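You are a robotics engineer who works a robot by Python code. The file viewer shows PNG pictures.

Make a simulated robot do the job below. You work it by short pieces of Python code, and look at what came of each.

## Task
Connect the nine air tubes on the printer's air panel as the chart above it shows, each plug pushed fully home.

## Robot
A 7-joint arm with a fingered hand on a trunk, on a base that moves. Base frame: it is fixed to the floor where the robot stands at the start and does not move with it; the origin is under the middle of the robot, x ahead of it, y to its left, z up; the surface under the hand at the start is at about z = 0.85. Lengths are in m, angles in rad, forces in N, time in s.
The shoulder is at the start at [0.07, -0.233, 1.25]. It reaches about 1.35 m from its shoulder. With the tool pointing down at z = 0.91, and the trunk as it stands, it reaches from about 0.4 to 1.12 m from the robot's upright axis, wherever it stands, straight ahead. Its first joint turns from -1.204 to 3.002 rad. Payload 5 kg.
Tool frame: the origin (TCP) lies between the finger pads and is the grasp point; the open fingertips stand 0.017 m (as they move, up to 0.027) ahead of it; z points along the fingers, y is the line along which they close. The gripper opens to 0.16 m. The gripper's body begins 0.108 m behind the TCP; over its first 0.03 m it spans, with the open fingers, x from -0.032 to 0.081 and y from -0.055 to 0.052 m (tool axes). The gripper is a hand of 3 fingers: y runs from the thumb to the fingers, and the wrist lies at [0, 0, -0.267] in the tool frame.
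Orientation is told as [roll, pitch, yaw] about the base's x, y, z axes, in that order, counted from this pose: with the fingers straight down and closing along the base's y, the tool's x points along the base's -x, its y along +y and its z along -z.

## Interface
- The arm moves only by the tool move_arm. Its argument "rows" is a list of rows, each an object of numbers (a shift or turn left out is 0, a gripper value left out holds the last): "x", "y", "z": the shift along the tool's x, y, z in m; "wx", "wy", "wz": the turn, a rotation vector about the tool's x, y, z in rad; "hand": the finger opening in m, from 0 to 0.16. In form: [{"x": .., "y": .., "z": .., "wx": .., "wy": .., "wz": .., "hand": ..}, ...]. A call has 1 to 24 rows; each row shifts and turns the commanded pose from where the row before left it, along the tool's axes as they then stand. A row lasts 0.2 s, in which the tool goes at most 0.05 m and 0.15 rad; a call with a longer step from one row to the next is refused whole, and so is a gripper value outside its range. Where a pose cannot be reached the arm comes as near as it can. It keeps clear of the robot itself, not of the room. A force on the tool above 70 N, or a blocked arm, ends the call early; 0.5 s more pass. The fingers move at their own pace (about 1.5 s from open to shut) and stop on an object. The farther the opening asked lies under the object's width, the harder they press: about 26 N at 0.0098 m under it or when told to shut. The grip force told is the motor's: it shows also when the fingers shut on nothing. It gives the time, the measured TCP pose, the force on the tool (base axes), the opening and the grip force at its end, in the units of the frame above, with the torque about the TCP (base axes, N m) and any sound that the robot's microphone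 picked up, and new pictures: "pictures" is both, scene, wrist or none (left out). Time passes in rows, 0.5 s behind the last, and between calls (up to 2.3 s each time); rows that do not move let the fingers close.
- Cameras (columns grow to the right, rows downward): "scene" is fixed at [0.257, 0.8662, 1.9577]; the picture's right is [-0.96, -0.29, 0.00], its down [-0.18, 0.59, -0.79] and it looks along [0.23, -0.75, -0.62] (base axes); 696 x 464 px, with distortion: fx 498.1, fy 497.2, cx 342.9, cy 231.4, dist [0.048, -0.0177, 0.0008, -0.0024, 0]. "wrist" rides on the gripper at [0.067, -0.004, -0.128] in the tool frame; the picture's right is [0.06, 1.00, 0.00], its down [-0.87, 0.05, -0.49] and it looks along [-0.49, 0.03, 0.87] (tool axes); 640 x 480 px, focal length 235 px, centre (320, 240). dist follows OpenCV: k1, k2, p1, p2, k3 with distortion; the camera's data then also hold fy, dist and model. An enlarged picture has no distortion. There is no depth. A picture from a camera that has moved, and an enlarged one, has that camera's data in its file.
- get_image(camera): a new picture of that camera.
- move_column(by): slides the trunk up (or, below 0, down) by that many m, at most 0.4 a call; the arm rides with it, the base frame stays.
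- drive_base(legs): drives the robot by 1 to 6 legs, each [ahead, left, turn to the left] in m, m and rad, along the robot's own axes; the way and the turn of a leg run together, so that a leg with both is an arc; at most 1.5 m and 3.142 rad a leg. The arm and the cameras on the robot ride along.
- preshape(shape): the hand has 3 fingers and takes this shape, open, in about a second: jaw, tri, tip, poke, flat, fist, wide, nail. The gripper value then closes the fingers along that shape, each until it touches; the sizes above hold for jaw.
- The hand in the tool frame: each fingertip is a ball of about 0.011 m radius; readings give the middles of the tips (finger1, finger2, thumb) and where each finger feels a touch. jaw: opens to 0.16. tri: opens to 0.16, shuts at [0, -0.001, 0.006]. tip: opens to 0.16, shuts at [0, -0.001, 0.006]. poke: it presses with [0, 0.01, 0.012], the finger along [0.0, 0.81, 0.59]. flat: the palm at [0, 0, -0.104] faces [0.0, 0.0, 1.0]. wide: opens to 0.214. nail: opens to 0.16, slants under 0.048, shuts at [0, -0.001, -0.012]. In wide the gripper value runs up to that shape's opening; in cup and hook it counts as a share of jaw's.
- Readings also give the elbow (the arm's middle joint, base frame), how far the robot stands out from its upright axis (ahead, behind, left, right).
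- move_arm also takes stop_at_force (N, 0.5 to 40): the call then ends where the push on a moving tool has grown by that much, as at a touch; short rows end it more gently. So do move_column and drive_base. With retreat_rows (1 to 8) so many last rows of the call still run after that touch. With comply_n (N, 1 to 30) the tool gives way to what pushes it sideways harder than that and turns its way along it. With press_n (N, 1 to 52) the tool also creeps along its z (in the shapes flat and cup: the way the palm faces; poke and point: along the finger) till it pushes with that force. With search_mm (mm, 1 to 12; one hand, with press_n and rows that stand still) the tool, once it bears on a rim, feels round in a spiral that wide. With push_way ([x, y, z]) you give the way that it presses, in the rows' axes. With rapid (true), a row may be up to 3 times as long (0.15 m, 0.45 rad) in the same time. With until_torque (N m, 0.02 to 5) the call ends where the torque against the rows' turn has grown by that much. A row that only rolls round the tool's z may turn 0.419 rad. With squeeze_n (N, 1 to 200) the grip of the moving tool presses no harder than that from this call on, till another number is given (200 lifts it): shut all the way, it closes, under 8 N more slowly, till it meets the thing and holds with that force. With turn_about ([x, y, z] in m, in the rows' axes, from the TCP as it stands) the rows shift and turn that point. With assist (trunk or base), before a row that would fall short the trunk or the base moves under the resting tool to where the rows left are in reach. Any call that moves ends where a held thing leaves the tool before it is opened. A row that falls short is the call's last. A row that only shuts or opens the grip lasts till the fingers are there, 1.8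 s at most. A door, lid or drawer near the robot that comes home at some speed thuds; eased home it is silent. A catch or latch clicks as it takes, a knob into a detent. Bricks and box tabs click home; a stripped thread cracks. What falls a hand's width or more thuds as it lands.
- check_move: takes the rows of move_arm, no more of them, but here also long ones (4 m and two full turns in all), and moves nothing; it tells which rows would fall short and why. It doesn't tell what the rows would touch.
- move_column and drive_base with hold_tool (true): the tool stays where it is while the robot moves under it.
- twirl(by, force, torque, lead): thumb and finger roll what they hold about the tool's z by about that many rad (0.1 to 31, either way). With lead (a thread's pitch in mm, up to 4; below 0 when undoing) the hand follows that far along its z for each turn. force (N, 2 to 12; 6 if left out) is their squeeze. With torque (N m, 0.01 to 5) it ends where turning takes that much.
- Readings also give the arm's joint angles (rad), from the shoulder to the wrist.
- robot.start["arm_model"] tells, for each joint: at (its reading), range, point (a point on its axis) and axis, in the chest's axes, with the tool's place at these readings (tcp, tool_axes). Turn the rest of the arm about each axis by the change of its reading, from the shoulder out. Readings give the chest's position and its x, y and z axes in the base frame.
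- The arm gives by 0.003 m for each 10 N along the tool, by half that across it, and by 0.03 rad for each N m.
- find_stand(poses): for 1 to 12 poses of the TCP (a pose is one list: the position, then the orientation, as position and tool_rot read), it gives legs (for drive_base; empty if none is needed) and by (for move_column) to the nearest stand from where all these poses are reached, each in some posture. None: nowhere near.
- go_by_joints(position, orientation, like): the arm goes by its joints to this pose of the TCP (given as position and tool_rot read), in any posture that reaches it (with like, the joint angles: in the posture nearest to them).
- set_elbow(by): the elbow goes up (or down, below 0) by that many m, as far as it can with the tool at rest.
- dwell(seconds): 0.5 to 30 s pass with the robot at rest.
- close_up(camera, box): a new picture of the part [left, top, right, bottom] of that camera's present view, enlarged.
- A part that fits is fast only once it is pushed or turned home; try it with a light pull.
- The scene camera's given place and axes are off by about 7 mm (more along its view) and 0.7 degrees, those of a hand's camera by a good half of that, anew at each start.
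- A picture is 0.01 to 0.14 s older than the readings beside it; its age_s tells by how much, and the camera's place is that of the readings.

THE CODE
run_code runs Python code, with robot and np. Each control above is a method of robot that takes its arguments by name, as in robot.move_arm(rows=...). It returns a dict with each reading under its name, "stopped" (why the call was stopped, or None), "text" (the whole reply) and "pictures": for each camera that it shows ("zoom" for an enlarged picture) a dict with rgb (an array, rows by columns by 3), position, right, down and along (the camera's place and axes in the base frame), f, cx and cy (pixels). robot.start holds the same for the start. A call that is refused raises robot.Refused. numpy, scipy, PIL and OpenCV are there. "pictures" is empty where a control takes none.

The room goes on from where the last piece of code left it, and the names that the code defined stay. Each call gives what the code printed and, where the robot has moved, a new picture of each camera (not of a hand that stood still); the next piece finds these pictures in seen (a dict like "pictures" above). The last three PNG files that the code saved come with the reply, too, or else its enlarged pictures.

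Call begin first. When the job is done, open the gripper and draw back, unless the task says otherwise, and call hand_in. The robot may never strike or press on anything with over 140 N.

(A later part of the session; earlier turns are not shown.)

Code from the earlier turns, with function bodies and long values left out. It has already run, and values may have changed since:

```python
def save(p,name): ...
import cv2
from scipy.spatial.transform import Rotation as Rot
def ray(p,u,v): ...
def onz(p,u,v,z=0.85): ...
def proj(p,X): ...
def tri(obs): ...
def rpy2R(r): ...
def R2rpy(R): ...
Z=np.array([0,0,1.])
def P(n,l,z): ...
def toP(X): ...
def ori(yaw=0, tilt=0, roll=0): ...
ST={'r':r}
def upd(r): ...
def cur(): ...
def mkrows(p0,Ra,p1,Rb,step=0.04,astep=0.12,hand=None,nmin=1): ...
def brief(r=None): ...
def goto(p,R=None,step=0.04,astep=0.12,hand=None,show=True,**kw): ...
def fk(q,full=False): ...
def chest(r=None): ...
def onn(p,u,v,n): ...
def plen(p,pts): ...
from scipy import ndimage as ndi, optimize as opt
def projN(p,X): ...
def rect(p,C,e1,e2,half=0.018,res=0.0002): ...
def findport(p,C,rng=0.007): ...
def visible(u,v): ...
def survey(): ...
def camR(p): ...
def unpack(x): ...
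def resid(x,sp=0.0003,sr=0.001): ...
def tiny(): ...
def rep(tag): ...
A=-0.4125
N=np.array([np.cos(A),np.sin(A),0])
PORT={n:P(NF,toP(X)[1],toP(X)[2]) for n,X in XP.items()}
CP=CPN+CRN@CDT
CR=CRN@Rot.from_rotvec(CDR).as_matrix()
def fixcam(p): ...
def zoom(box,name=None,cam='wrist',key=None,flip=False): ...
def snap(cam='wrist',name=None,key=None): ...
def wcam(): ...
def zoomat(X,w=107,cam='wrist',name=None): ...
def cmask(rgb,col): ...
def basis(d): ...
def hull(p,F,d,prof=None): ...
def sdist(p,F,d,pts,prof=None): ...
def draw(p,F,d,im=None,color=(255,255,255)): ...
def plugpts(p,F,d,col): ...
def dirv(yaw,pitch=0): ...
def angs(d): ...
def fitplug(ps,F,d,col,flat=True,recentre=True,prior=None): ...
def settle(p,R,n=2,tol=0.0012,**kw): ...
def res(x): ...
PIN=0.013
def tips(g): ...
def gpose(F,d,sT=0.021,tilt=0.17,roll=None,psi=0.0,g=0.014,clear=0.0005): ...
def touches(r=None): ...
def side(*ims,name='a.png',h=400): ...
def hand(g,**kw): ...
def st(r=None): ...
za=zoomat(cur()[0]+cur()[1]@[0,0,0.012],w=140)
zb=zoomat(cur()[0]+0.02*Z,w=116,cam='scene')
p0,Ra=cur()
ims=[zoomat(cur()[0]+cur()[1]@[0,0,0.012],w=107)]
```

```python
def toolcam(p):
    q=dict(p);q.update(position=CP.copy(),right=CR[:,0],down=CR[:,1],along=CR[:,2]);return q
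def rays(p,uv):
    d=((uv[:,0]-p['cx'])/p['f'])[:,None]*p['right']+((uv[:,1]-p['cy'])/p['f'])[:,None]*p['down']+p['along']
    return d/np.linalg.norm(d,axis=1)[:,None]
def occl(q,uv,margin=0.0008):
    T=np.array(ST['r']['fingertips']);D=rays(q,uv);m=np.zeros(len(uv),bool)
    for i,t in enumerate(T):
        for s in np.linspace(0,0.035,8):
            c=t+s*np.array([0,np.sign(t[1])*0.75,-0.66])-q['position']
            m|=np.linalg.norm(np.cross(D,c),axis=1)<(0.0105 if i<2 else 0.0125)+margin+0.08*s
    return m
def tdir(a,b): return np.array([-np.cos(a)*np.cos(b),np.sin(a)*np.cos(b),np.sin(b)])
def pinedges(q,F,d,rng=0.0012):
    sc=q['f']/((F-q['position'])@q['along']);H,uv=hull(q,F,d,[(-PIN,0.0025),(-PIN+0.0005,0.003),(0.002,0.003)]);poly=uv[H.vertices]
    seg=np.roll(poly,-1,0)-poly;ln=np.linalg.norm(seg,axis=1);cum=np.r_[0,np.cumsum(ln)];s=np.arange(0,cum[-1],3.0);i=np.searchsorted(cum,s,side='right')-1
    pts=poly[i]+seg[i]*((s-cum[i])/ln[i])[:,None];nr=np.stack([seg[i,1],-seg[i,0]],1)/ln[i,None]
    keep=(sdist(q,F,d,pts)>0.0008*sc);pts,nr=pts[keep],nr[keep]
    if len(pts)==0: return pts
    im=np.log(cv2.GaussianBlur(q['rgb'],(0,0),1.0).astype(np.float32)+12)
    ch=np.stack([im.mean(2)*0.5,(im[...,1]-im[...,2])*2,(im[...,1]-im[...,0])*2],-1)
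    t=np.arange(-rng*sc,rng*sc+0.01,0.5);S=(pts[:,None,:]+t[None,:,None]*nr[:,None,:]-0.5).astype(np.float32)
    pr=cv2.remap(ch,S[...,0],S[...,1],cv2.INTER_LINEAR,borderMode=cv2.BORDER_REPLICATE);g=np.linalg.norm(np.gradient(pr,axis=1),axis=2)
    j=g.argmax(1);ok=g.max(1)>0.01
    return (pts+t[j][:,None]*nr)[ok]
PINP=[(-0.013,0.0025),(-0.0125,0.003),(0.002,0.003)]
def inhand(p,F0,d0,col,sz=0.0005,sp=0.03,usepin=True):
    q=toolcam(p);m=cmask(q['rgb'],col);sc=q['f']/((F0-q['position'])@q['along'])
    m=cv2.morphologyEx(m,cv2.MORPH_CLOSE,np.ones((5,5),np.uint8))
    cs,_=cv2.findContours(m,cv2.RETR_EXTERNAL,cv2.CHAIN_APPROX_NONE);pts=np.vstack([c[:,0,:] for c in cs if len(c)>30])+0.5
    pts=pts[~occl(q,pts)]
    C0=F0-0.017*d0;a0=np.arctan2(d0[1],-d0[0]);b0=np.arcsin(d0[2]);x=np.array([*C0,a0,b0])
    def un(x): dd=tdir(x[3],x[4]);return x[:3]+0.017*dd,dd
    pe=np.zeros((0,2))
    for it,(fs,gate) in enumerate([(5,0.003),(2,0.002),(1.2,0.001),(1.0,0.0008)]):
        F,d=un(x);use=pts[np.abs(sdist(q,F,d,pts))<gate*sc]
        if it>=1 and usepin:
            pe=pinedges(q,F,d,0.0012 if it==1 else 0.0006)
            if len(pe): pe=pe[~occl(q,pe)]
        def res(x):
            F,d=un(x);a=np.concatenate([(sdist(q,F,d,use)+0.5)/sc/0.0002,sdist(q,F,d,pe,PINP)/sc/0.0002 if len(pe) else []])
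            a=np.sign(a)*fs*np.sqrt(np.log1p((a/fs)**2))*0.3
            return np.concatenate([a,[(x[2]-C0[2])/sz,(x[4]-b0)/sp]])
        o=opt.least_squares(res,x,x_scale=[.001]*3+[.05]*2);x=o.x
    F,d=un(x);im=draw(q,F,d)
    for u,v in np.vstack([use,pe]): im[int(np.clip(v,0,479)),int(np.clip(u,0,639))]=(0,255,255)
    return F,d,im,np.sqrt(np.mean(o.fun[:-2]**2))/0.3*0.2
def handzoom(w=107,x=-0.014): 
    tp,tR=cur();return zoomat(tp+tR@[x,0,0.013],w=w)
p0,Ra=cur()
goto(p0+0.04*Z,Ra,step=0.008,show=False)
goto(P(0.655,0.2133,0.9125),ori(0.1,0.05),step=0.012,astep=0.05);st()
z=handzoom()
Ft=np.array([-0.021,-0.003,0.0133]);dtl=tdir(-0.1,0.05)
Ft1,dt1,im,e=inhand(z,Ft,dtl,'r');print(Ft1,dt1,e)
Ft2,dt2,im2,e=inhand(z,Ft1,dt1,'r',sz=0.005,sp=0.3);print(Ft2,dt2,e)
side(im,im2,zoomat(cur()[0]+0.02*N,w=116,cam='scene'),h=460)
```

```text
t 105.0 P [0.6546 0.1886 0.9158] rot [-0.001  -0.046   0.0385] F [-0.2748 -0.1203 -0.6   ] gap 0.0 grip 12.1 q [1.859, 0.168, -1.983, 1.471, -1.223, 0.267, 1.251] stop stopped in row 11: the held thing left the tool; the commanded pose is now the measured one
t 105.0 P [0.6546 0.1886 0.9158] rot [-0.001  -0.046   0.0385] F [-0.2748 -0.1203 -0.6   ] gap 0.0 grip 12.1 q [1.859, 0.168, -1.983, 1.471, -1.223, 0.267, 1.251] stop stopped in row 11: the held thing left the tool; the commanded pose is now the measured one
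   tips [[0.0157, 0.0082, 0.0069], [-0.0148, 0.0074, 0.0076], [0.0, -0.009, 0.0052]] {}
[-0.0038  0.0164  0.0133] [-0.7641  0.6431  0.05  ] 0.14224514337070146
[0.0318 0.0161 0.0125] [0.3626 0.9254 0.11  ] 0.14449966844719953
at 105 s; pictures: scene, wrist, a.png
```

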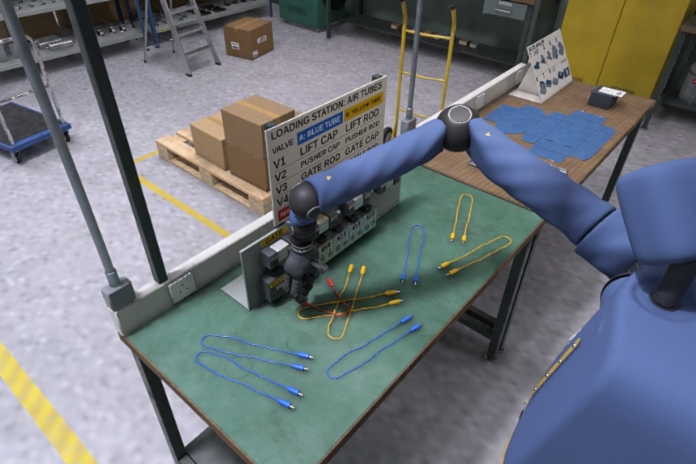

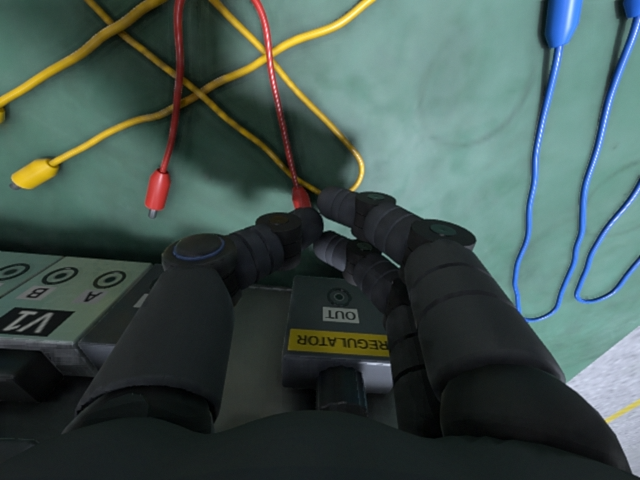

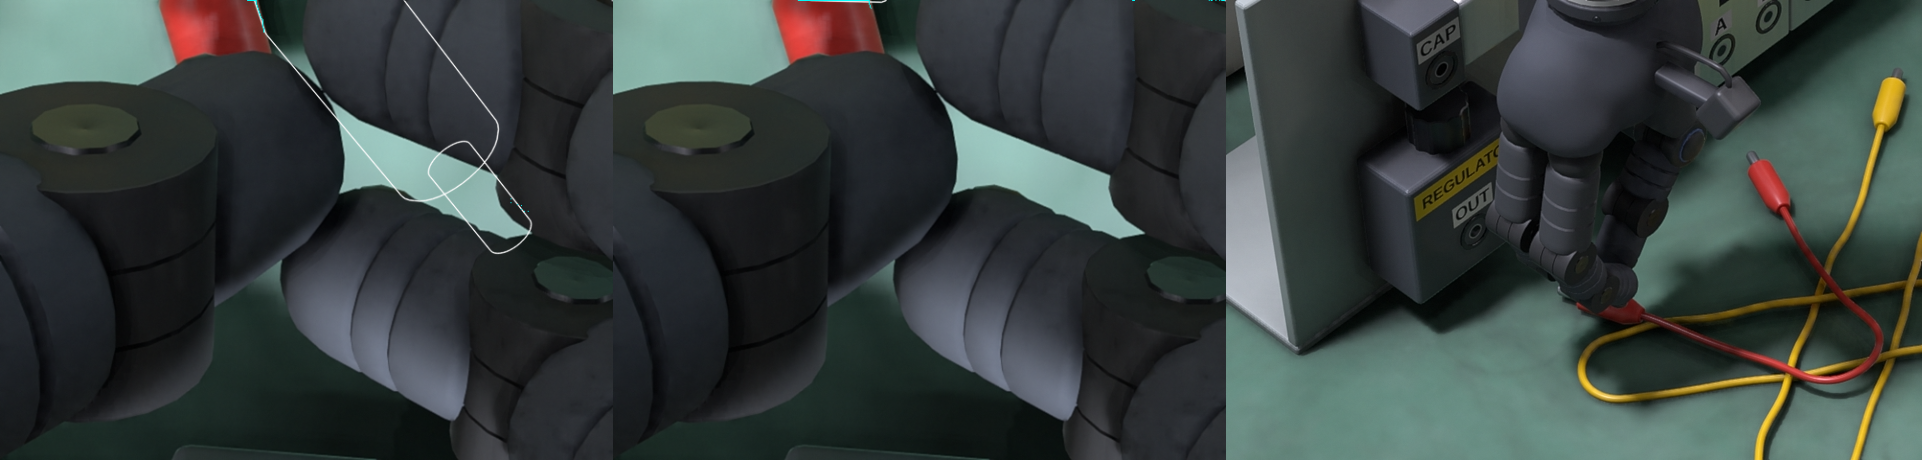

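```python
goto(P(0.63,0.18,0.93),ori(0.1,0.05),show=False)
r=upd(robot.preshape(shape='nail'));st()
z=zoomat(P(0.67,0.18,0.857),w=160)
F,d,e=fitplug(z,P(0.68,0.185,0.857),dirv(0.35),'r');print(toP(F),angs(d),e)
side(draw(z,F,d))
```

```text
t 106.8 P [0.6292 0.18   0.9275] rot [-0.004  -0.05    0.0985] F [-0.0172  0.5382  0.3   ] gap 0.1593 grip 0.0 q [1.881, 0.208, -1.969, 1.562, -1.227, 0.253, 1.236] stop None
   tips [[0.0141, 0.0859, 0.0075], [-0.0152, 0.0871, 0.0076], [0.0003, -0.0868, 0.0075]] {}
[0.6841 0.1812 0.857 ] (np.float64(0.31472847443862245), np.float64(0.0)) 0.16831474735368676
at 107 s; pictures: scene, wrist, a.png
```

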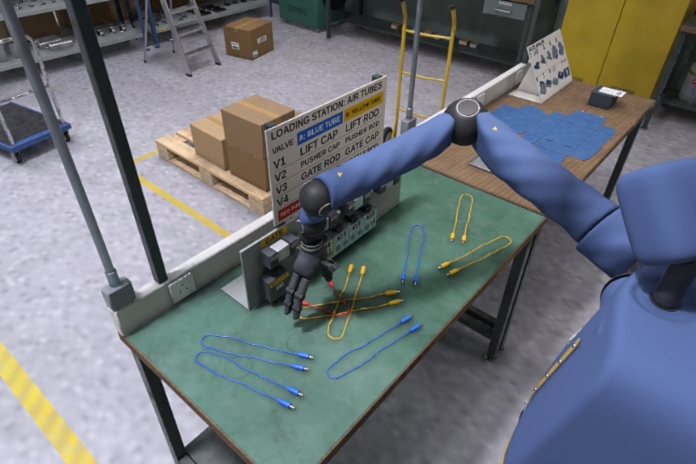

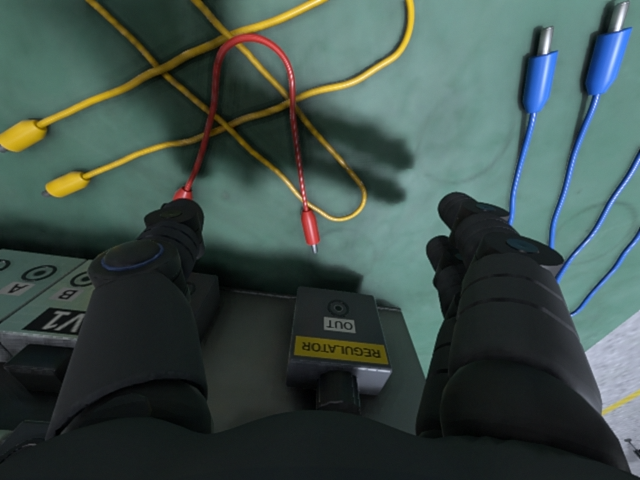

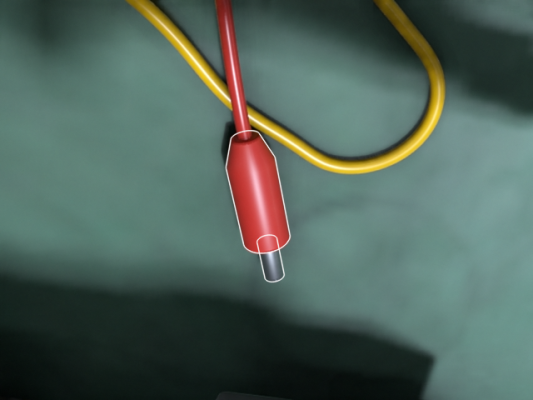

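```python
goto(P(0.63,0.05,0.93),ori(0.0,0.0),hand=0.06,show=False)
z=zoomat(P(0.66,0.05,0.857),w=200)
F,d,e=fitplug(z,P(0.67,0.05,0.857),dirv(0.0),'r');print(toP(F),angs(d),e)
side(draw(z,F,d))
```

```text
[0.6799 0.0515 0.857 ] (np.float64(-0.4531696439505958), np.float64(0.0)) 0.1595091793584654
at 108 s; pictures: scene, wrist, a.png
```

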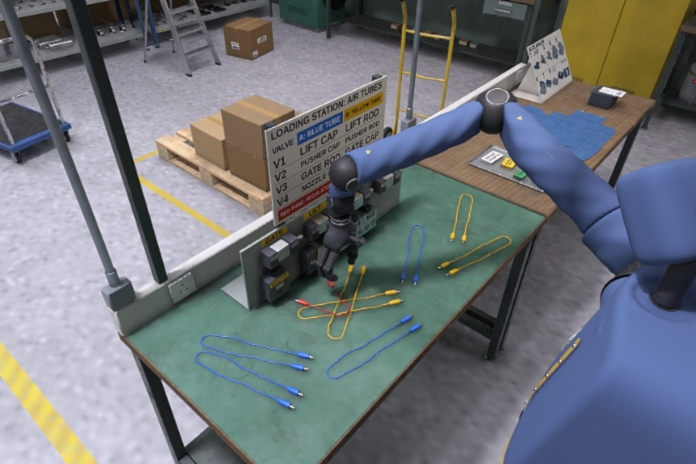

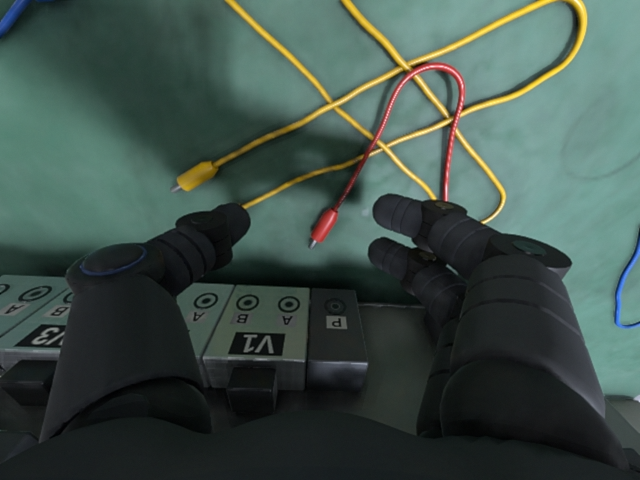

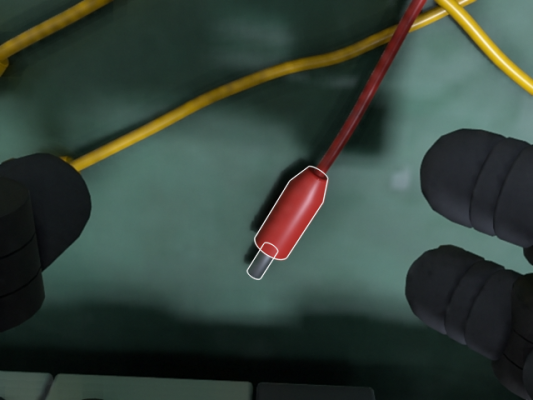

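```python
R=ori(angs(d)[0],0,0);p=F-0.021*d+0.002*np.cross(Z,d);p[2]=0.85
goto(p+0.04*Z,R,hand=0.024,stop_at_force=4);settle(p+0.025*Z,R,stop_at_force=4);st()
r=goto(p-0.003*Z,R,step=0.003,stop_at_force=3);st()
r=upd(robot.move_arm(rows=[dict(z=0)]*3,press_n=3));st()
za=zoomat(cur()[0]+cur()[1]@[0,0,-0.007],w=200);zb=zoomat(cur()[0]+0.03*Z,w=116,cam='scene');side(za,zb,h=460)
```

```text
t 111.1 P [0.6622 0.0623 0.8908] rot [-0.007   0.005  -0.4575] F [-0.3837  0.3779  1.2   ] gap 0.0237 grip 0.0 q [1.82, 0.346, -1.981, 1.504, -1.271, 0.253, 1.593] stop None
t 113.0 P [0.6623 0.0618 0.8747] rot [-0.002  -0.003  -0.4575] F [-0.3264 -0.252  -0.1   ] gap 0.0237 grip 0.0 q [1.799, 0.349, -1.981, 1.508, -1.255, 0.227, 1.597] stop None
   tips [[0.0149, 0.0219, -0.0127], [-0.0156, 0.022, -0.0122], [-0.0003, -0.0236, -0.0132]] {}
t 115.8 P [0.6612 0.0617 0.8488] rot [ 0.002   0.007  -0.4565] F [-0.5783  0.0744 -0.2   ] gap 0.0239 grip 0.1 q [1.772, 0.346, -1.997, 1.497, -1.227, 0.215, 1.592] stop stopped in row 10: the force on the tool changed by as much as was asked; the commanded pose now lies on the row's line, as far along as the tool got
t 115.8 P [0.6612 0.0617 0.8488] rot [ 0.002   0.007  -0.4565] F [-0.5783  0.0744 -0.2   ] gap 0.0239 grip 0.1 q [1.772, 0.346, -1.997, 1.497, -1.227, 0.215, 1.592] stop stopped in row 10: the force on the tool changed by as much as was asked; the commanded pose now lies on the row's line, as far along as the tool got
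   tips [[0.0149, 0.0219, -0.0127], [-0.0156, 0.022, -0.0122], [-0.0003, -0.0236, -0.0132]] {}
t 116.5 P [0.6611 0.0622 0.8483] rot [ 0.002   0.007  -0.4565] F [-0.5898 -0.1489  2.8   ] gap 0.0237 grip 0.1 q [1.77, 0.346, -1.997, 1.496, -1.227, 0.215, 1.592] stop None
   tips [[0.0149, 0.0219, -0.0127], [-0.0156, 0.022, -0.0122], [-0.0003, -0.0236, -0.0132]] {'touch': [[0.012, 0.0172, -0.0007], None, [-0.0001, -0.0234, -0.0019]]}
at 117 s; pictures: scene, wrist, a.png
```

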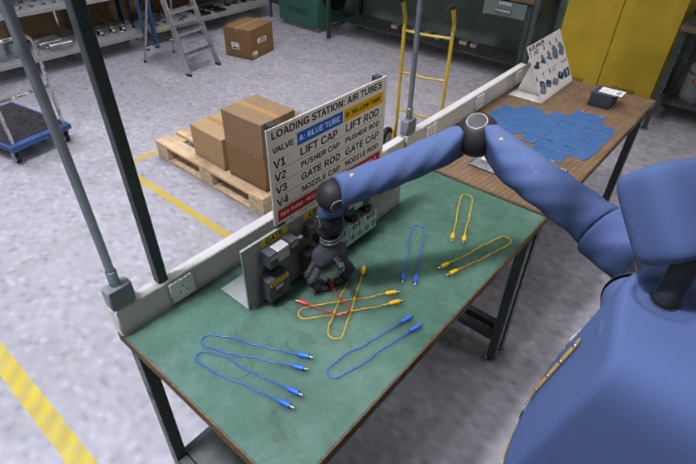

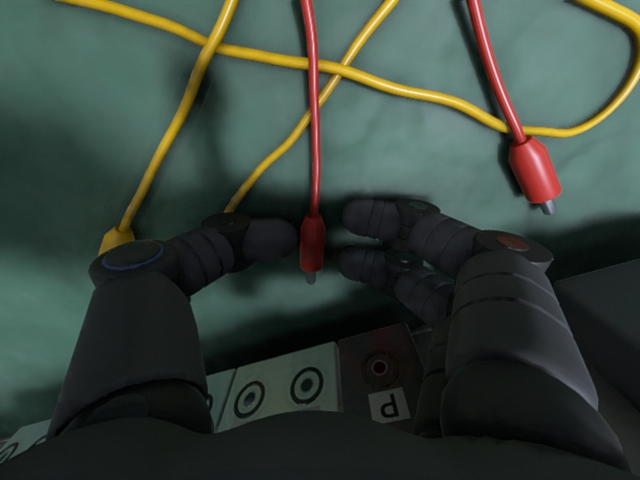

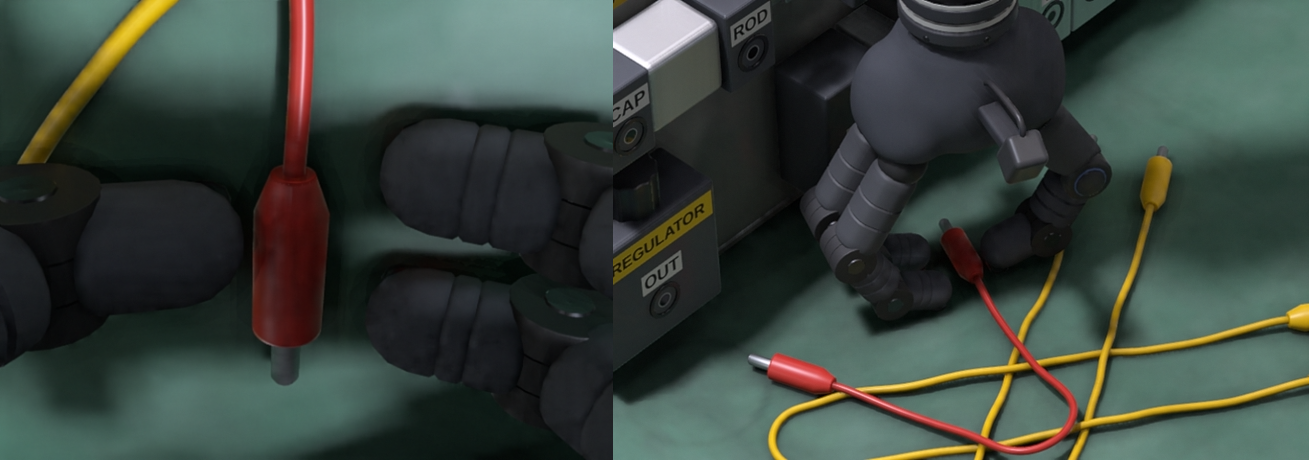

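```python
r=upd(robot.move_arm(rows=[dict(hand=0.0)],squeeze_n=5,press_n=3));st()
r=upd(robot.dwell(seconds=0.8));st()
def handzoom(w=140,x=-0.010,z=-0.008): 
    tp,tR=cur();return zoomat(tp+tR@[x,0,z],w=w)
ims=[handzoom()]
p0,Ra=cur();r=goto(p0+0.016*Z,Ra,step=0.008);st();ims.append(handzoom())
r=upd(robot.move_arm(rows=[dict(hand=0.0)]+[dict(z=0)]*4,squeeze_n=14));st();ims.append(handzoom())
side(*ims)
```

```text
t 117.2 P [0.6614 0.0624 0.8484] rot [ 0.004   0.006  -0.4565] F [0.5497 0.2405 3.5   ] gap 0.0121 grip 0.1 q [1.77, 0.346, -1.995, 1.497, -1.225, 0.213, 1.592] stop None
   tips [[0.0145, 0.0141, -0.0119], [-0.015, 0.0158, -0.0127], [0.0, -0.0183, -0.0141]] {'touch': [[0.0141, 0.0122, -0.0047], [-0.0151, 0.0127, -0.0048], [0.0006, -0.0139, -0.0054]]}
t 118.0 P [0.6612 0.0625 0.8482] rot [ 0.004   0.006  -0.4565] F [0.6527 0.5039 2.3   ] gap 0.0097 grip 5.3 q [1.77, 0.346, -1.995, 1.497, -1.225, 0.213, 1.593] stop None
   tips [[0.0156, 0.0124, -0.0118], [-0.0147, 0.0151, -0.0127], [-0.0001, -0.0175, -0.0133]] {'touch': [[0.0132, 0.0074, -0.0075], [-0.0153, 0.0086, -0.0071], [-0.0005, -0.0105, -0.0088]]}
t 119.0 P [0.6614 0.0628 0.8645] rot [ 0.004   0.007  -0.4565] F [ 0.6928  0.4123 -0.6   ] gap 0.0094 grip 4.8 q [1.785, 0.349, -1.984, 1.503, -1.241, 0.223, 1.592] stop None
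t 119.0 P [0.6614 0.0628 0.8645] rot [ 0.004   0.007  -0.4565] F [ 0.6928  0.4123 -0.6   ] gap 0.0094 grip 4.8 q [1.785, 0.349, -1.984, 1.503, -1.241, 0.223, 1.592] stop None
   tips [[0.0156, 0.0124, -0.0118], [-0.0147, 0.0151, -0.0127], [-0.0001, -0.0175, -0.0133]] {'touch': [[0.0117, 0.0032, -0.0115], [-0.0156, 0.0066, -0.0113], [0.0005, -0.0072, -0.0107]]}
t 120.1 P [0.6614 0.0627 0.8642] rot [ 0.004   0.007  -0.4565] F [ 0.2233 -0.0114 -0.3   ] gap 0.0078 grip 14.0 q [1.785, 0.349, -1.986, 1.501, -1.243, 0.223, 1.592] stop None
   tips [[0.0154, 0.0121, -0.0127], [-0.015, 0.0141, -0.0124], [-0.0004, -0.0162, -0.0147]] {'touch': [[0.0129, 0.0043, -0.0098], [-0.0142, 0.0054, -0.0108], [0.0, -0.0068, -0.0108]]}
at 120 s; pictures: scene, wrist, a.png
```

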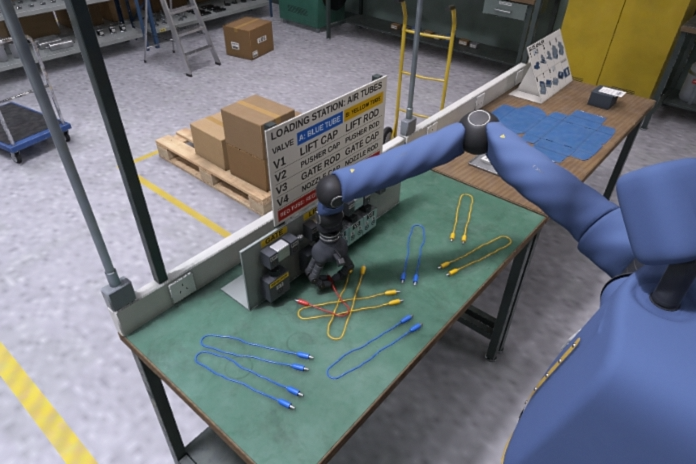

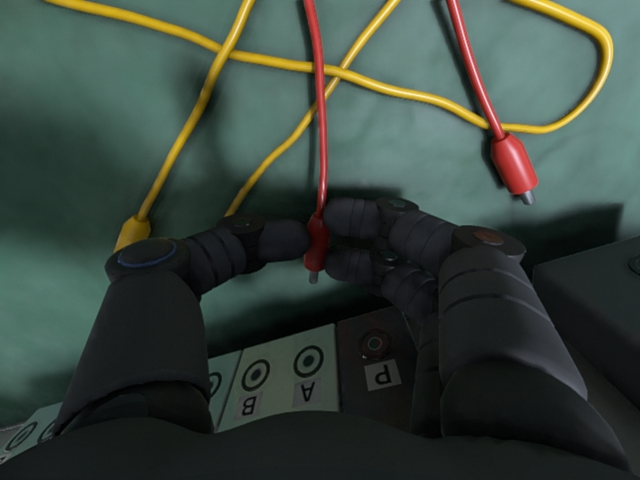

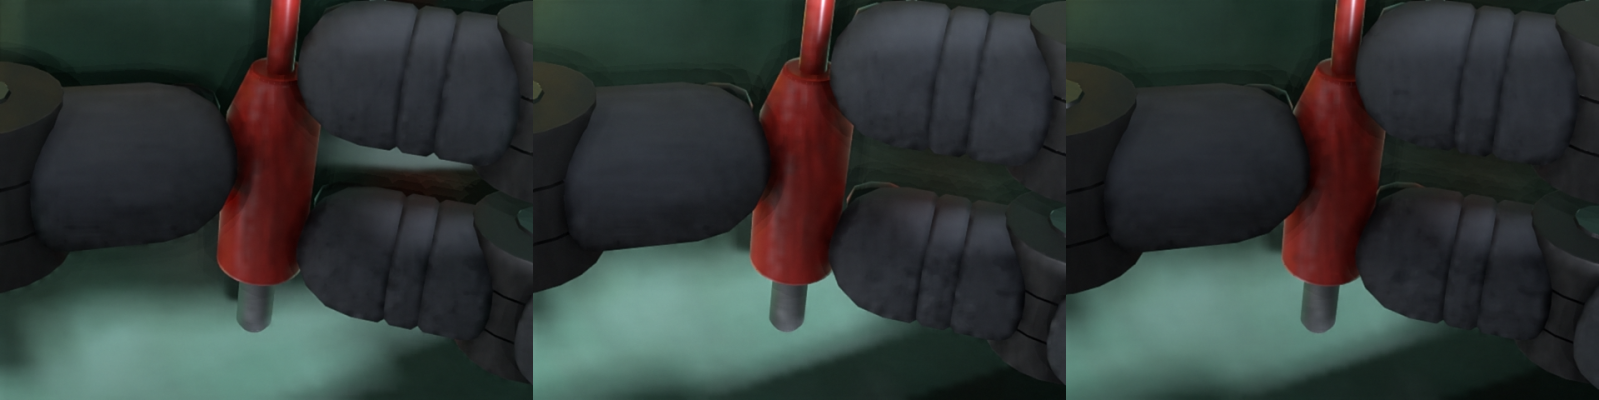

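```python
def occl(q,uv,margin=0.0008):
    T=np.array(ST['r']['fingertips']);D=rays(q,uv);m=np.zeros(len(uv),bool);nail=ST['r']['shape']=='nail'
    for i,t in enumerate(T):
        for s in np.linspace(0,0.035,8):
            c=t+s*(np.array([0,np.sign(t[1]),-0.1]) if nail else np.array([0,np.sign(t[1])*0.75,-0.66]))-q['position']
            m|=np.linalg.norm(np.cross(D,c),axis=1)<(0.0105 if i<2 else 0.012)+margin+0.08*s
    return m
z=handzoom(w=116)
Ft=np.array([-0.021,-0.0015,-0.0085]);dtl=tdir(-0.05,0.0)
Ft1,dt1,im,e=inhand(z,Ft,dtl,'r');print(Ft1,dt1,e)
Ft2,dt2,im2,e=inhand(z,Ft1,dt1,'r',sz=0.005,sp=0.3);print(Ft2,dt2,e)
side(im,im2,h=480)
```

```text
[-0.0217 -0.0008 -0.0083] [-0.9993 -0.0367  0.0061] 0.10708223146131544
[-0.0218 -0.0008 -0.0081] [-0.9993 -0.0365  0.0024] 0.10858543714753965
at 120 s; pictures: a.png
```

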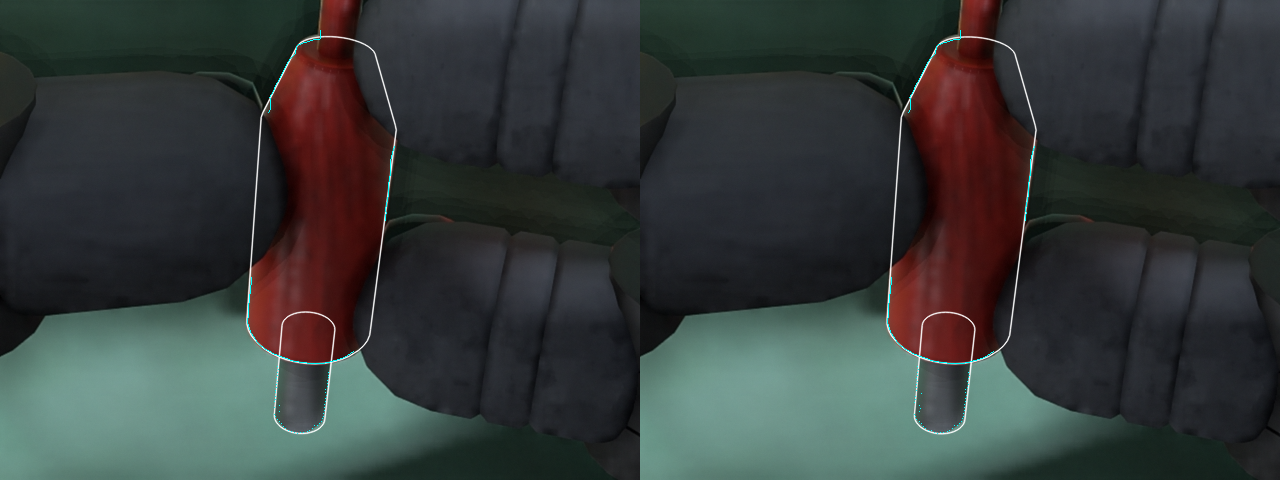

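```python
H=dict(F=Ft1,d=dt1,col='r')
def minrot(a,b):
    v=np.cross(a,b);s=np.linalg.norm(v)
    return np.eye(3) if s<1e-9 else Rot.from_rotvec(v/s*np.arctan2(s,a@b)).as_matrix()
def insR(alpha=0.07,roll=0.0,beta=0.0):
    return ori(0,0,roll)@Rot.from_euler('z',-beta).as_matrix()@Rot.from_euler('y',-alpha).as_matrix()@minrot(H['d'],np.array([-1.,0,0]))
def tipt(): return H['F']+PIN*H['d']
def inspose(nm,gap,R): return PORT[nm]-gap*N-R@tipt()
R=insR(0.07);print(toP(R@H['d']),R2rpy(R)-[0,0,A])
def measure(nm,refit=True):
    tp,tR=cur();z=zoomat((PORT[nm]+tp+tR@(H['F']-0.025*H['d']))/2+0.0,w=150)
    im=z['rgb']
    if refit:
        F_,d_,im,e=inhand(z,H['F'],H['d'],H['col'],sz=0.0004,sp=0.02)
        print('inhand',F_*1000,d_,round(e,3),'shift',(F_-H['F'])*1000);H.update(F=F_,d=d_)
    X,s,pim=findport(z,PORT[nm],rng=0.004)
    tip=z['tp']+z['tR']@tipt()
    print('score',round(s,1),'img port-tip',toP(X-tip)*1000,'abs port-tip',toP(PORT[nm]-tip)*1000,'dir',toP(z['tR']@H['d']))
    u,v=proj(z,X);im=im.copy();cv2.circle(im,(int(u),int(v)),2,(255,0,255),-1)
    return X-tip,PORT[nm]-tip,s,im
p0,Ra=cur()
goto(P(0.655,0.065,0.895),Ra,step=0.01,show=False)
goto(inspose('P',0.03,R),R,step=0.01,astep=0.06,show=False)
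goto(inspose('P',0.009,R),R,step=0.005,stop_at_force=3);settle(inspose('P',0.009,R),R);st()
a,b,s,im=measure('P')
side(im,zoomat(PORT['P']+0.03*Z-0.02*N,w=116,cam='scene'),h=460)
```

```text
[ 0.9976 -0.      0.0699] [-0.0027 -0.076   0.0368]
t 125.1 P [0.686  0.0702 0.89  ] rot [-0.001  -0.072   0.0425] F [ 0.2692 -0.8646 -0.9   ] gap 0.0078 grip 13.9 q [1.847, 0.328, -2.039, 1.51, -1.178, 0.211, 1.124] stop None
t 126.2 P [0.6832 0.0703 0.8903] rot [-0.005  -0.077   0.0325] F [0.2748 0.1203 0.3   ] gap 0.0078 grip 14.0 q [1.848, 0.328, -2.037, 1.517, -1.182, 0.202, 1.14] stop None
   tips [[0.0154, 0.0121, -0.0127], [-0.015, 0.0141, -0.0124], [-0.0004, -0.0162, -0.0147]] {'touch': [[0.0132, 0.0043, -0.0111], [-0.0151, 0.0061, -0.0111], [0.0001, -0.0071, -0.0115]]}
inhand [-21.9091  -0.8964  -8.4784] [-0.9992 -0.0388 -0.0045] 0.132 shift [-0.2138 -0.1078 -0.1838]
score 8.0 img port-tip [10.0691  1.0039 -1.9888] abs port-tip [10.0691  0.7197 -1.4544] dir [ 0.9966 -0.005   0.0821]
at 126 s; pictures: scene, wrist, a.png
```

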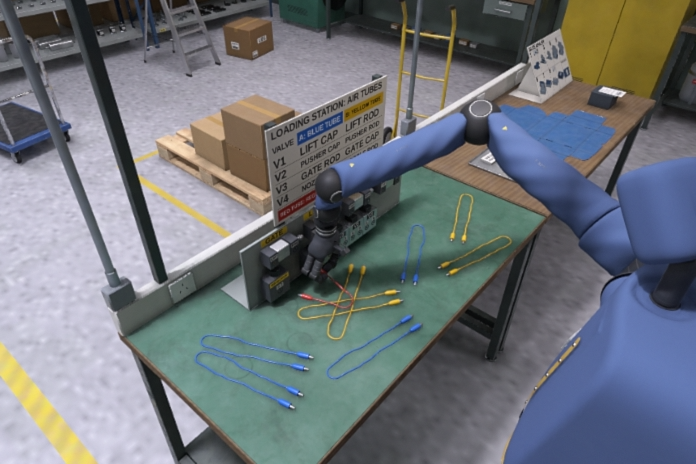

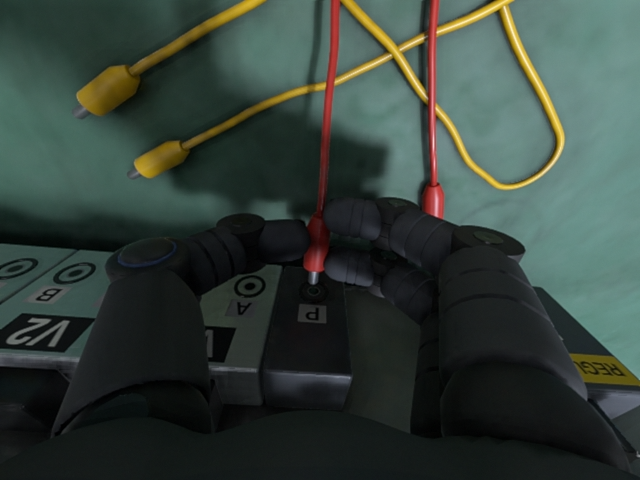

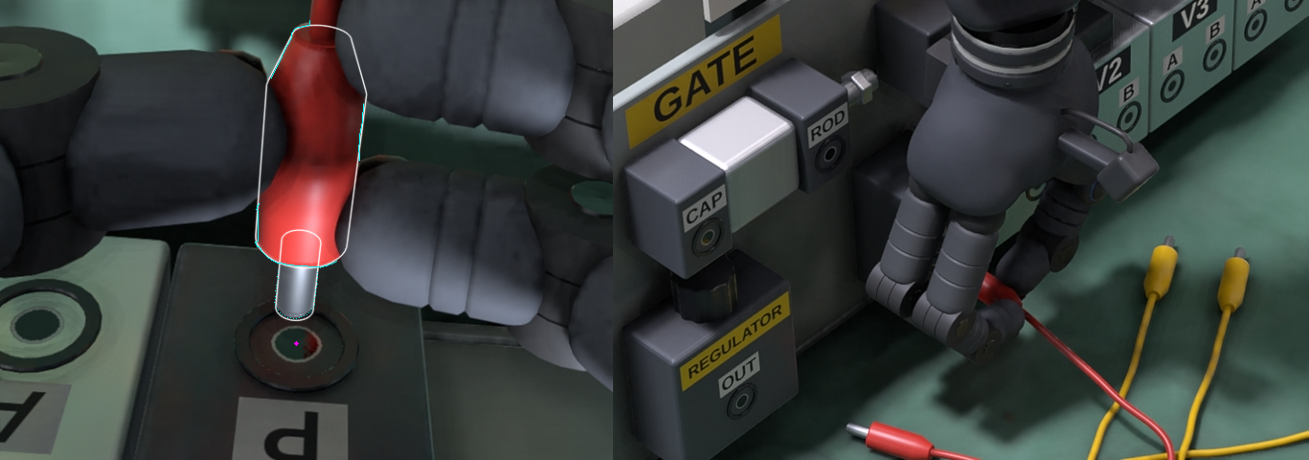

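```python
def rel(dw,step=0.002,**kw):
    p0,Ra=cur();rows=mkrows(p0,Ra,p0+np.array(dw),Ra,step=step)
    for i in range(0,len(rows),24):
        r=upd(robot.move_arm(rows=rows[i:i+24],**kw))
        if r['stopped']: break
    return r
def tipP(nm):
    tp,tR=cur();return toP(tp+tR@tipt()-PORT[nm])*1000
def ins_st(nm):
    r=ST['r'];print('tip-port',np.round(tipP(nm),1),'F',np.round(toP(r['force']),1),'T',np.round(toP(r['wrist_torque']),2),'grip',r['grip_force'],'gap',r['finger_gap'],touches(),r['stopped'])
m=(a+b)/2
rel(m-0.008*N);a,b,s,im=measure('P')
m=(a+b)/2
rel(m-0.003*N);ins_st('P')
for i in range(6):
    r=rel(0.002*N,step=0.001,stop_at_force=4);ins_st('P')
    if r['stopped']: break
side(im,handzoom(w=150,x=-0.02),zoomat(PORT['P']+0.05*Z-0.02*N,w=116,cam='scene'),h=460)
```

```text
inhand [-21.872   -0.8484  -8.5465] [-0.9993 -0.0364 -0.0094] 0.136 shift [ 0.0371  0.048  -0.0682]
score 10.4 img port-tip [ 9.0921 -1.1113 -1.5732] abs port-tip [ 9.0921 -1.5312 -0.2759] dir [ 0.9961 -0.0028  0.0883]
tip-port [-3.3 -0.8  0.1] F [ 0.6 -0.2 -0.1] T [-0.    0.01 -0.01] grip 14.5 gap 0.0078 {'touch': [[0.0131, 0.0041, -0.0111], [-0.0149, 0.0058, -0.0117], [0.0003, -0.0067, -0.0114]]} None
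tip-port [ 0.3 -1.1  0.1] F [-0.7  0.8  1.2] T [ 0.04 -0.01 -0.01] grip 14.4 gap 0.0078 {'touch': [[0.0128, 0.0044, -0.0104], [-0.0152, 0.007, -0.0106], [0.0002, -0.0071, -0.0108]]} None
tip-port [ 1.  -1.3 -0.5] F [-1.4  0.5 -0.3] T [ 0.   -0.01  0.02] grip 14.1 gap 0.0078 {'touch': [[0.0138, 0.0039, -0.0108], [-0.0153, 0.0064, -0.0117], [0.0001, -0.0067, -0.0107]]} None
tip-port [ 3.2  0.9 -1.2] F [-1.3 -0.8 -0.1] T [-0.01 -0.04 -0.02] grip 13.6 gap 0.0072 {'touch': [[0.0127, 0.0039, -0.0107], [-0.0148, 0.0057, -0.0116], [-0.0003, -0.0069, -0.0108]]} None
tip-port [ 5.3  0.1 -0.4] F [-4.   0.9  0.5] T [-0.01 -0.1   0.06] grip 14.3 gap 0.0072 {'touch': [[0.0138, 0.0037, -0.0102], [-0.0156, 0.0064, -0.0103], [-0.0002, -0.0068, -0.0113]]} None
tip-port [ 7.7 -0.4  0.1] F [-3.8  1.3  1.8] T [-0.05 -0.06  0.  ] grip 14.0 gap 0.0072 {'touch': [[0.0132, 0.0044, -0.011], [-0.0149, 0.0054, -0.0108], [-0.0001, -0.0063, -0.0106]]} None
tip-port [ 8.1 -0.2  0.1] F [-3.8  1.   1.9] T [-0.02 -0.05  0.02] grip 14.1 gap 0.0072 {'touch': [[0.0131, 0.004, -0.0113], [-0.0155, 0.0058, -0.0108], [-0.0003, -0.0066, -0.0101]]} stopped in row 3: the force on the tool changed by as much as was asked; the commanded pose now lies on the row's line, as far along as the tool got
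at 135 s; pictures: scene, wrist, a.png
```

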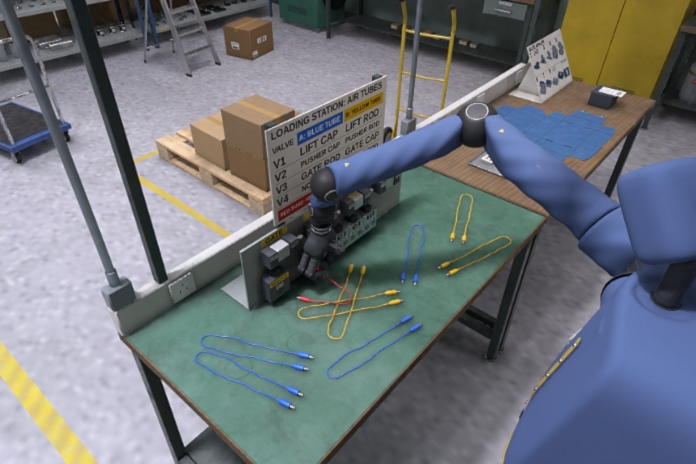

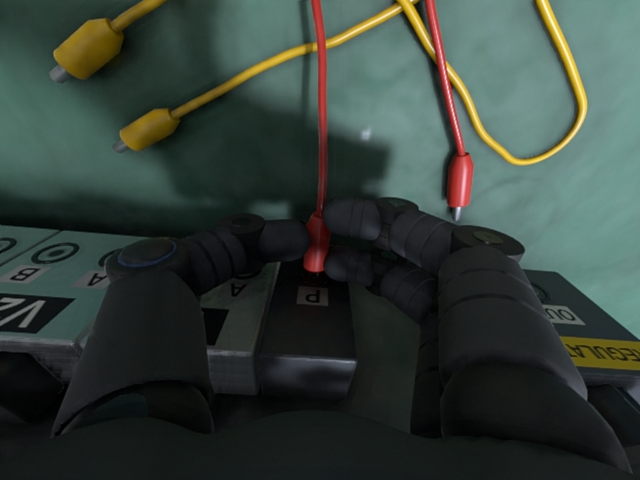

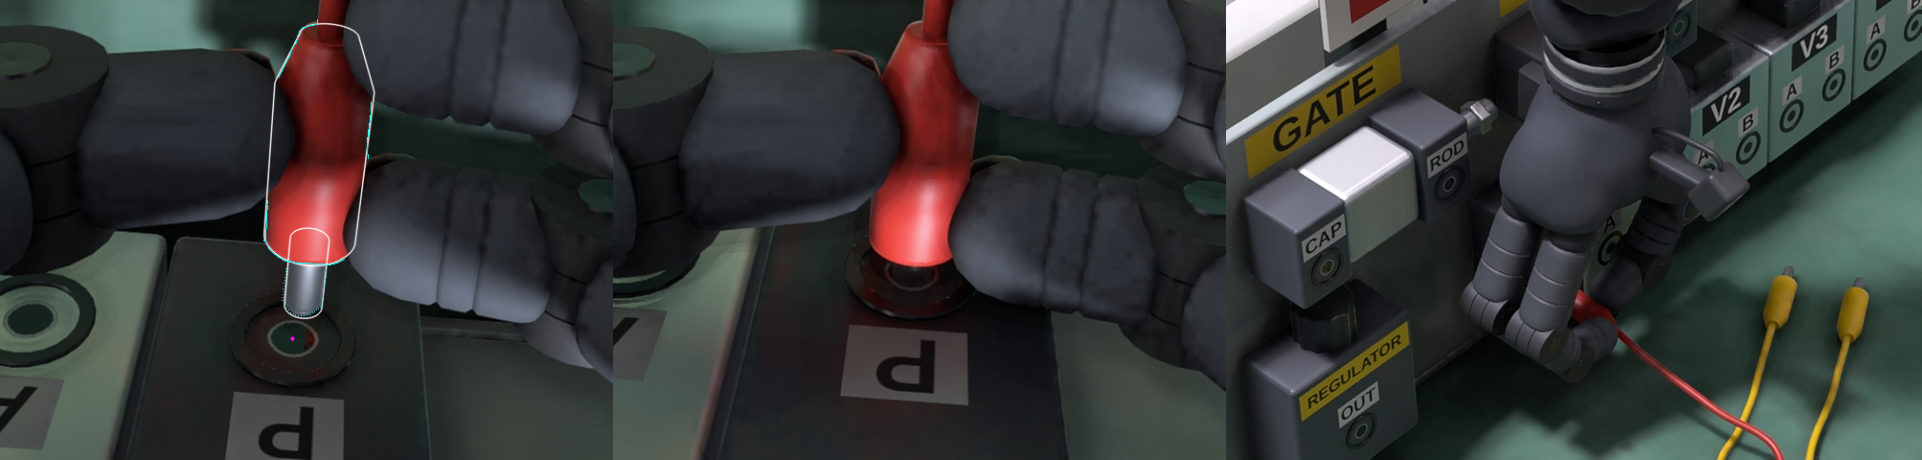

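```python
r=upd(robot.move_arm(rows=[dict(hand=0.0)]+[dict(z=0)]*2,squeeze_n=22));ins_st('P')
for i in range(6):
    r=rel(0.001*N,step=0.0005,stop_at_force=10);ins_st('P')
    if toP(r['force'])[0]<-14: break
print(r['text'])
side(handzoom(w=150,x=-0.02),zoomat(PORT['P']+0.07*Z-0.02*N,w=116,cam='scene'),h=460)
```

```text
tip-port [ 8.  -0.2  0.4] F [-2.8  0.4  2.5] T [-0.   -0.1   0.03] grip 22.0 gap 0.0063 {'touch': [[0.0132, 0.004, -0.0095], [-0.0155, 0.0061, -0.0107], [0.0003, -0.0067, -0.011]]} None
tip-port [ 8.2 -0.2  0. ] F [-6.3 -0.3  3.1] T [-0.02 -0.13  0.01] grip 22.4 gap 0.0063 {'touch': [[0.0127, 0.004, -0.0085], [-0.0149, 0.006, -0.0106], [-0.0005, -0.0073, -0.0113]]} None
tip-port [ 8.6 -0.7  0.2] F [-12.2   0.8   1.9] T [-0.02 -0.11  0.02] grip 22.6 gap 0.0063 {'touch': [[0.0124, 0.0039, -0.0104], [-0.0143, 0.0056, -0.0103], [-0.0001, -0.007, -0.011]]} None
tip-port [ 8.7 -0.3  0.3] F [-10.9  -0.1   1.5] T [ 0.02 -0.12 -0.03] grip 22.8 gap 0.0063 {'touch': [[0.0129, 0.004, -0.0101], [-0.0147, 0.0053, -0.0111], [0.0001, -0.0069, -0.0109]]} None
tip-port [ 8.8 -0.4  0.3] F [-11.9  -1.    1. ] T [-0.   -0.14  0.01] grip 22.1 gap 0.0061 {'touch': [[0.0131, 0.0036, -0.0099], [-0.0146, 0.0047, -0.0109], [0.0002, -0.0072, -0.0114]]} None
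tip-port [9.8 0.  0.6] F [-17.   -0.5   2. ] T [ 0.02 -0.17  0.05] grip 22.1 gap 0.0061 {'touch': [[0.0134, 0.0037, -0.0104], [-0.0158, 0.0052, -0.0113], [-0.0005, -0.008, -0.0109]]} None
clock: 139.6
position: [0.6725, -0.2166, 0.8893]
tool_rot: [-0.007, -0.08, -0.38]
force: [-15.8, 6.4, 2.0]
wrist_torque: [-0.05, -0.16, 0.05]
finger_gap: 0.0061
grip_force: 22.1
shape: nail
fingertips: [[0.0153, 0.0108, -0.0124], [-0.0152, 0.0133, -0.0115], [-0.0003, -0.0166, -0.0147]]
touch: [[0.0134, 0.0037, -0.0104], [-0.0158, 0.0052, -0.0113], [-0.0005, -0.008, -0.0109]]
joint angles: [1.834, 0.305, -2.04, 1.45, -1.183, 0.216, 1.1]
elbow: [0.278, -0.3826, 1.3784]
joints allow a turn about the tool's z of: [1.92, -4.363]
trunk travel left (down, up): [-0.643, 0.297]
robot x, y, heading: [-0.1168, 0.201, -0.425]
stands out: [0.929, 0.28, 0.28, 0.471]
chest position: [-0.1148, 0.1972, 1.253]
chest axes: [[0.9108, -0.4129, -0.0038], [0.4129, 0.9108, 0.0027], [0.0024, -0.004, 1.0]]
at 140 s; pictures: scene, wrist, a.png
```

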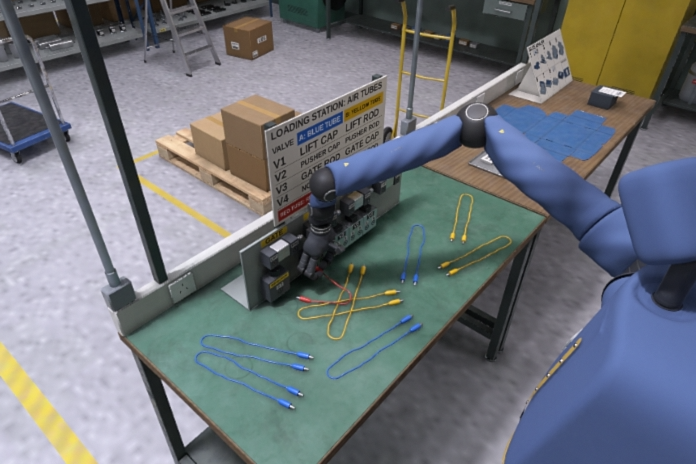

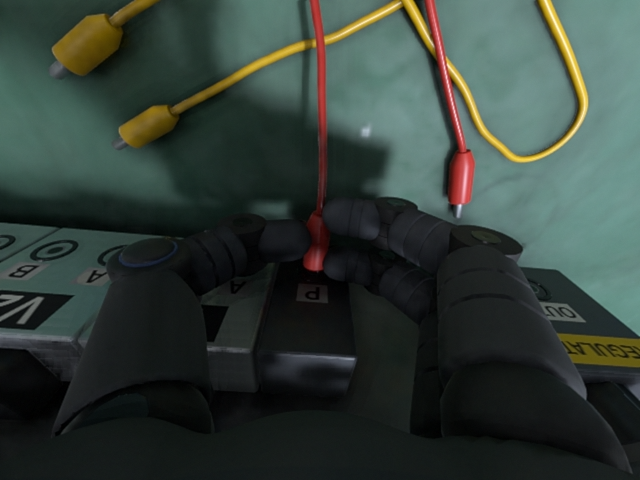

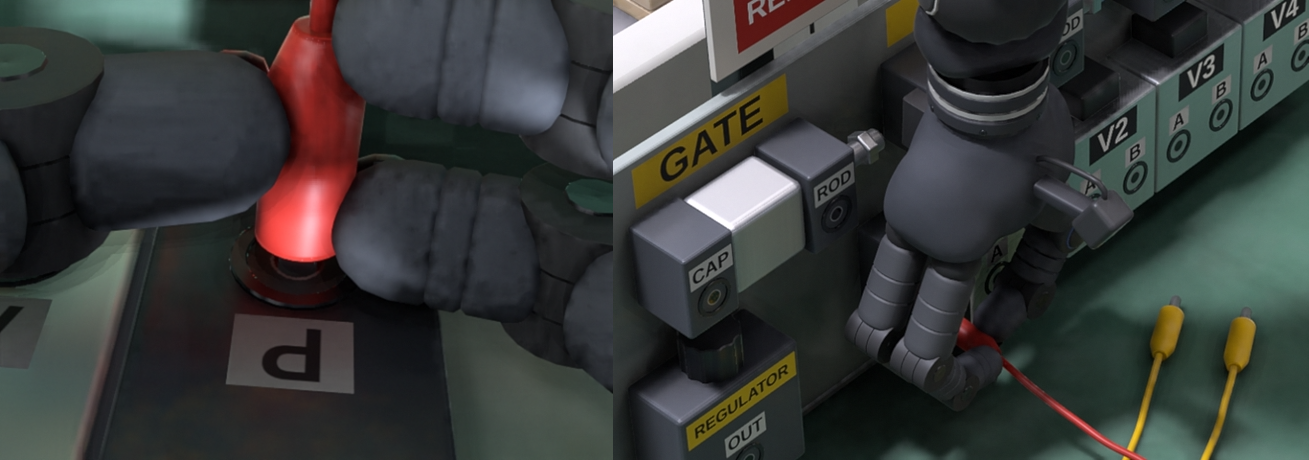

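```python
r=rel(-0.0025*N,step=0.001);ins_st('P')
pv=(H['F']+0.007*H['d']).tolist()
for i in range(3):
    r=upd(robot.move_arm(rows=[dict(wy=-0.008)]*2,turn_about=pv,stop_at_force=6));ins_st('P');print(r['tool_rot'])
```

```text
tip-port [ 9.6 -0.1  1.1] F [-9.2  0.6 -0.6] T [ 0.   -0.05 -0.01] grip 22.6 gap 0.0054 {'touch': [[0.0133, 0.0037, -0.0102], [-0.016, 0.0051, -0.0097], [0.0004, -0.0072, -0.0103]]} None
tip-port [ 9.5 -0.1  1.4] F [-5.4 -0.2  0.8] T [ 0.   -0.09  0.03] grip 21.9 gap 0.0054 {'touch': [[0.0137, 0.0043, -0.0095], [-0.0151, 0.0048, -0.0105], [0.0005, -0.007, -0.0102]]} None
[-0.008, -0.09, -0.378]
tip-port [9.5 0.  1.6] F [-4.7 -0.4  3.2] T [-0.02 -0.04  0.02] grip 21.9 gap 0.0053 {'touch': [[0.0131, 0.0042, -0.0095], [-0.0156, 0.0049, -0.0099], [-0.0006, -0.0082, -0.0103]]} None
[-0.001, -0.109, -0.378]
tip-port [ 9.5 -0.1  1.8] F [-6.1  0.8  3.6] T [-0.01 -0.06  0.03] grip 22.3 gap 0.0054 {'touch': [[0.0125, 0.0035, -0.0101], [-0.0153, 0.0046, -0.0095], [-0.0007, -0.0073, -0.0094]]} None
[-0.007, -0.12, -0.375]
at 142 s; pictures: scene, wrist
```

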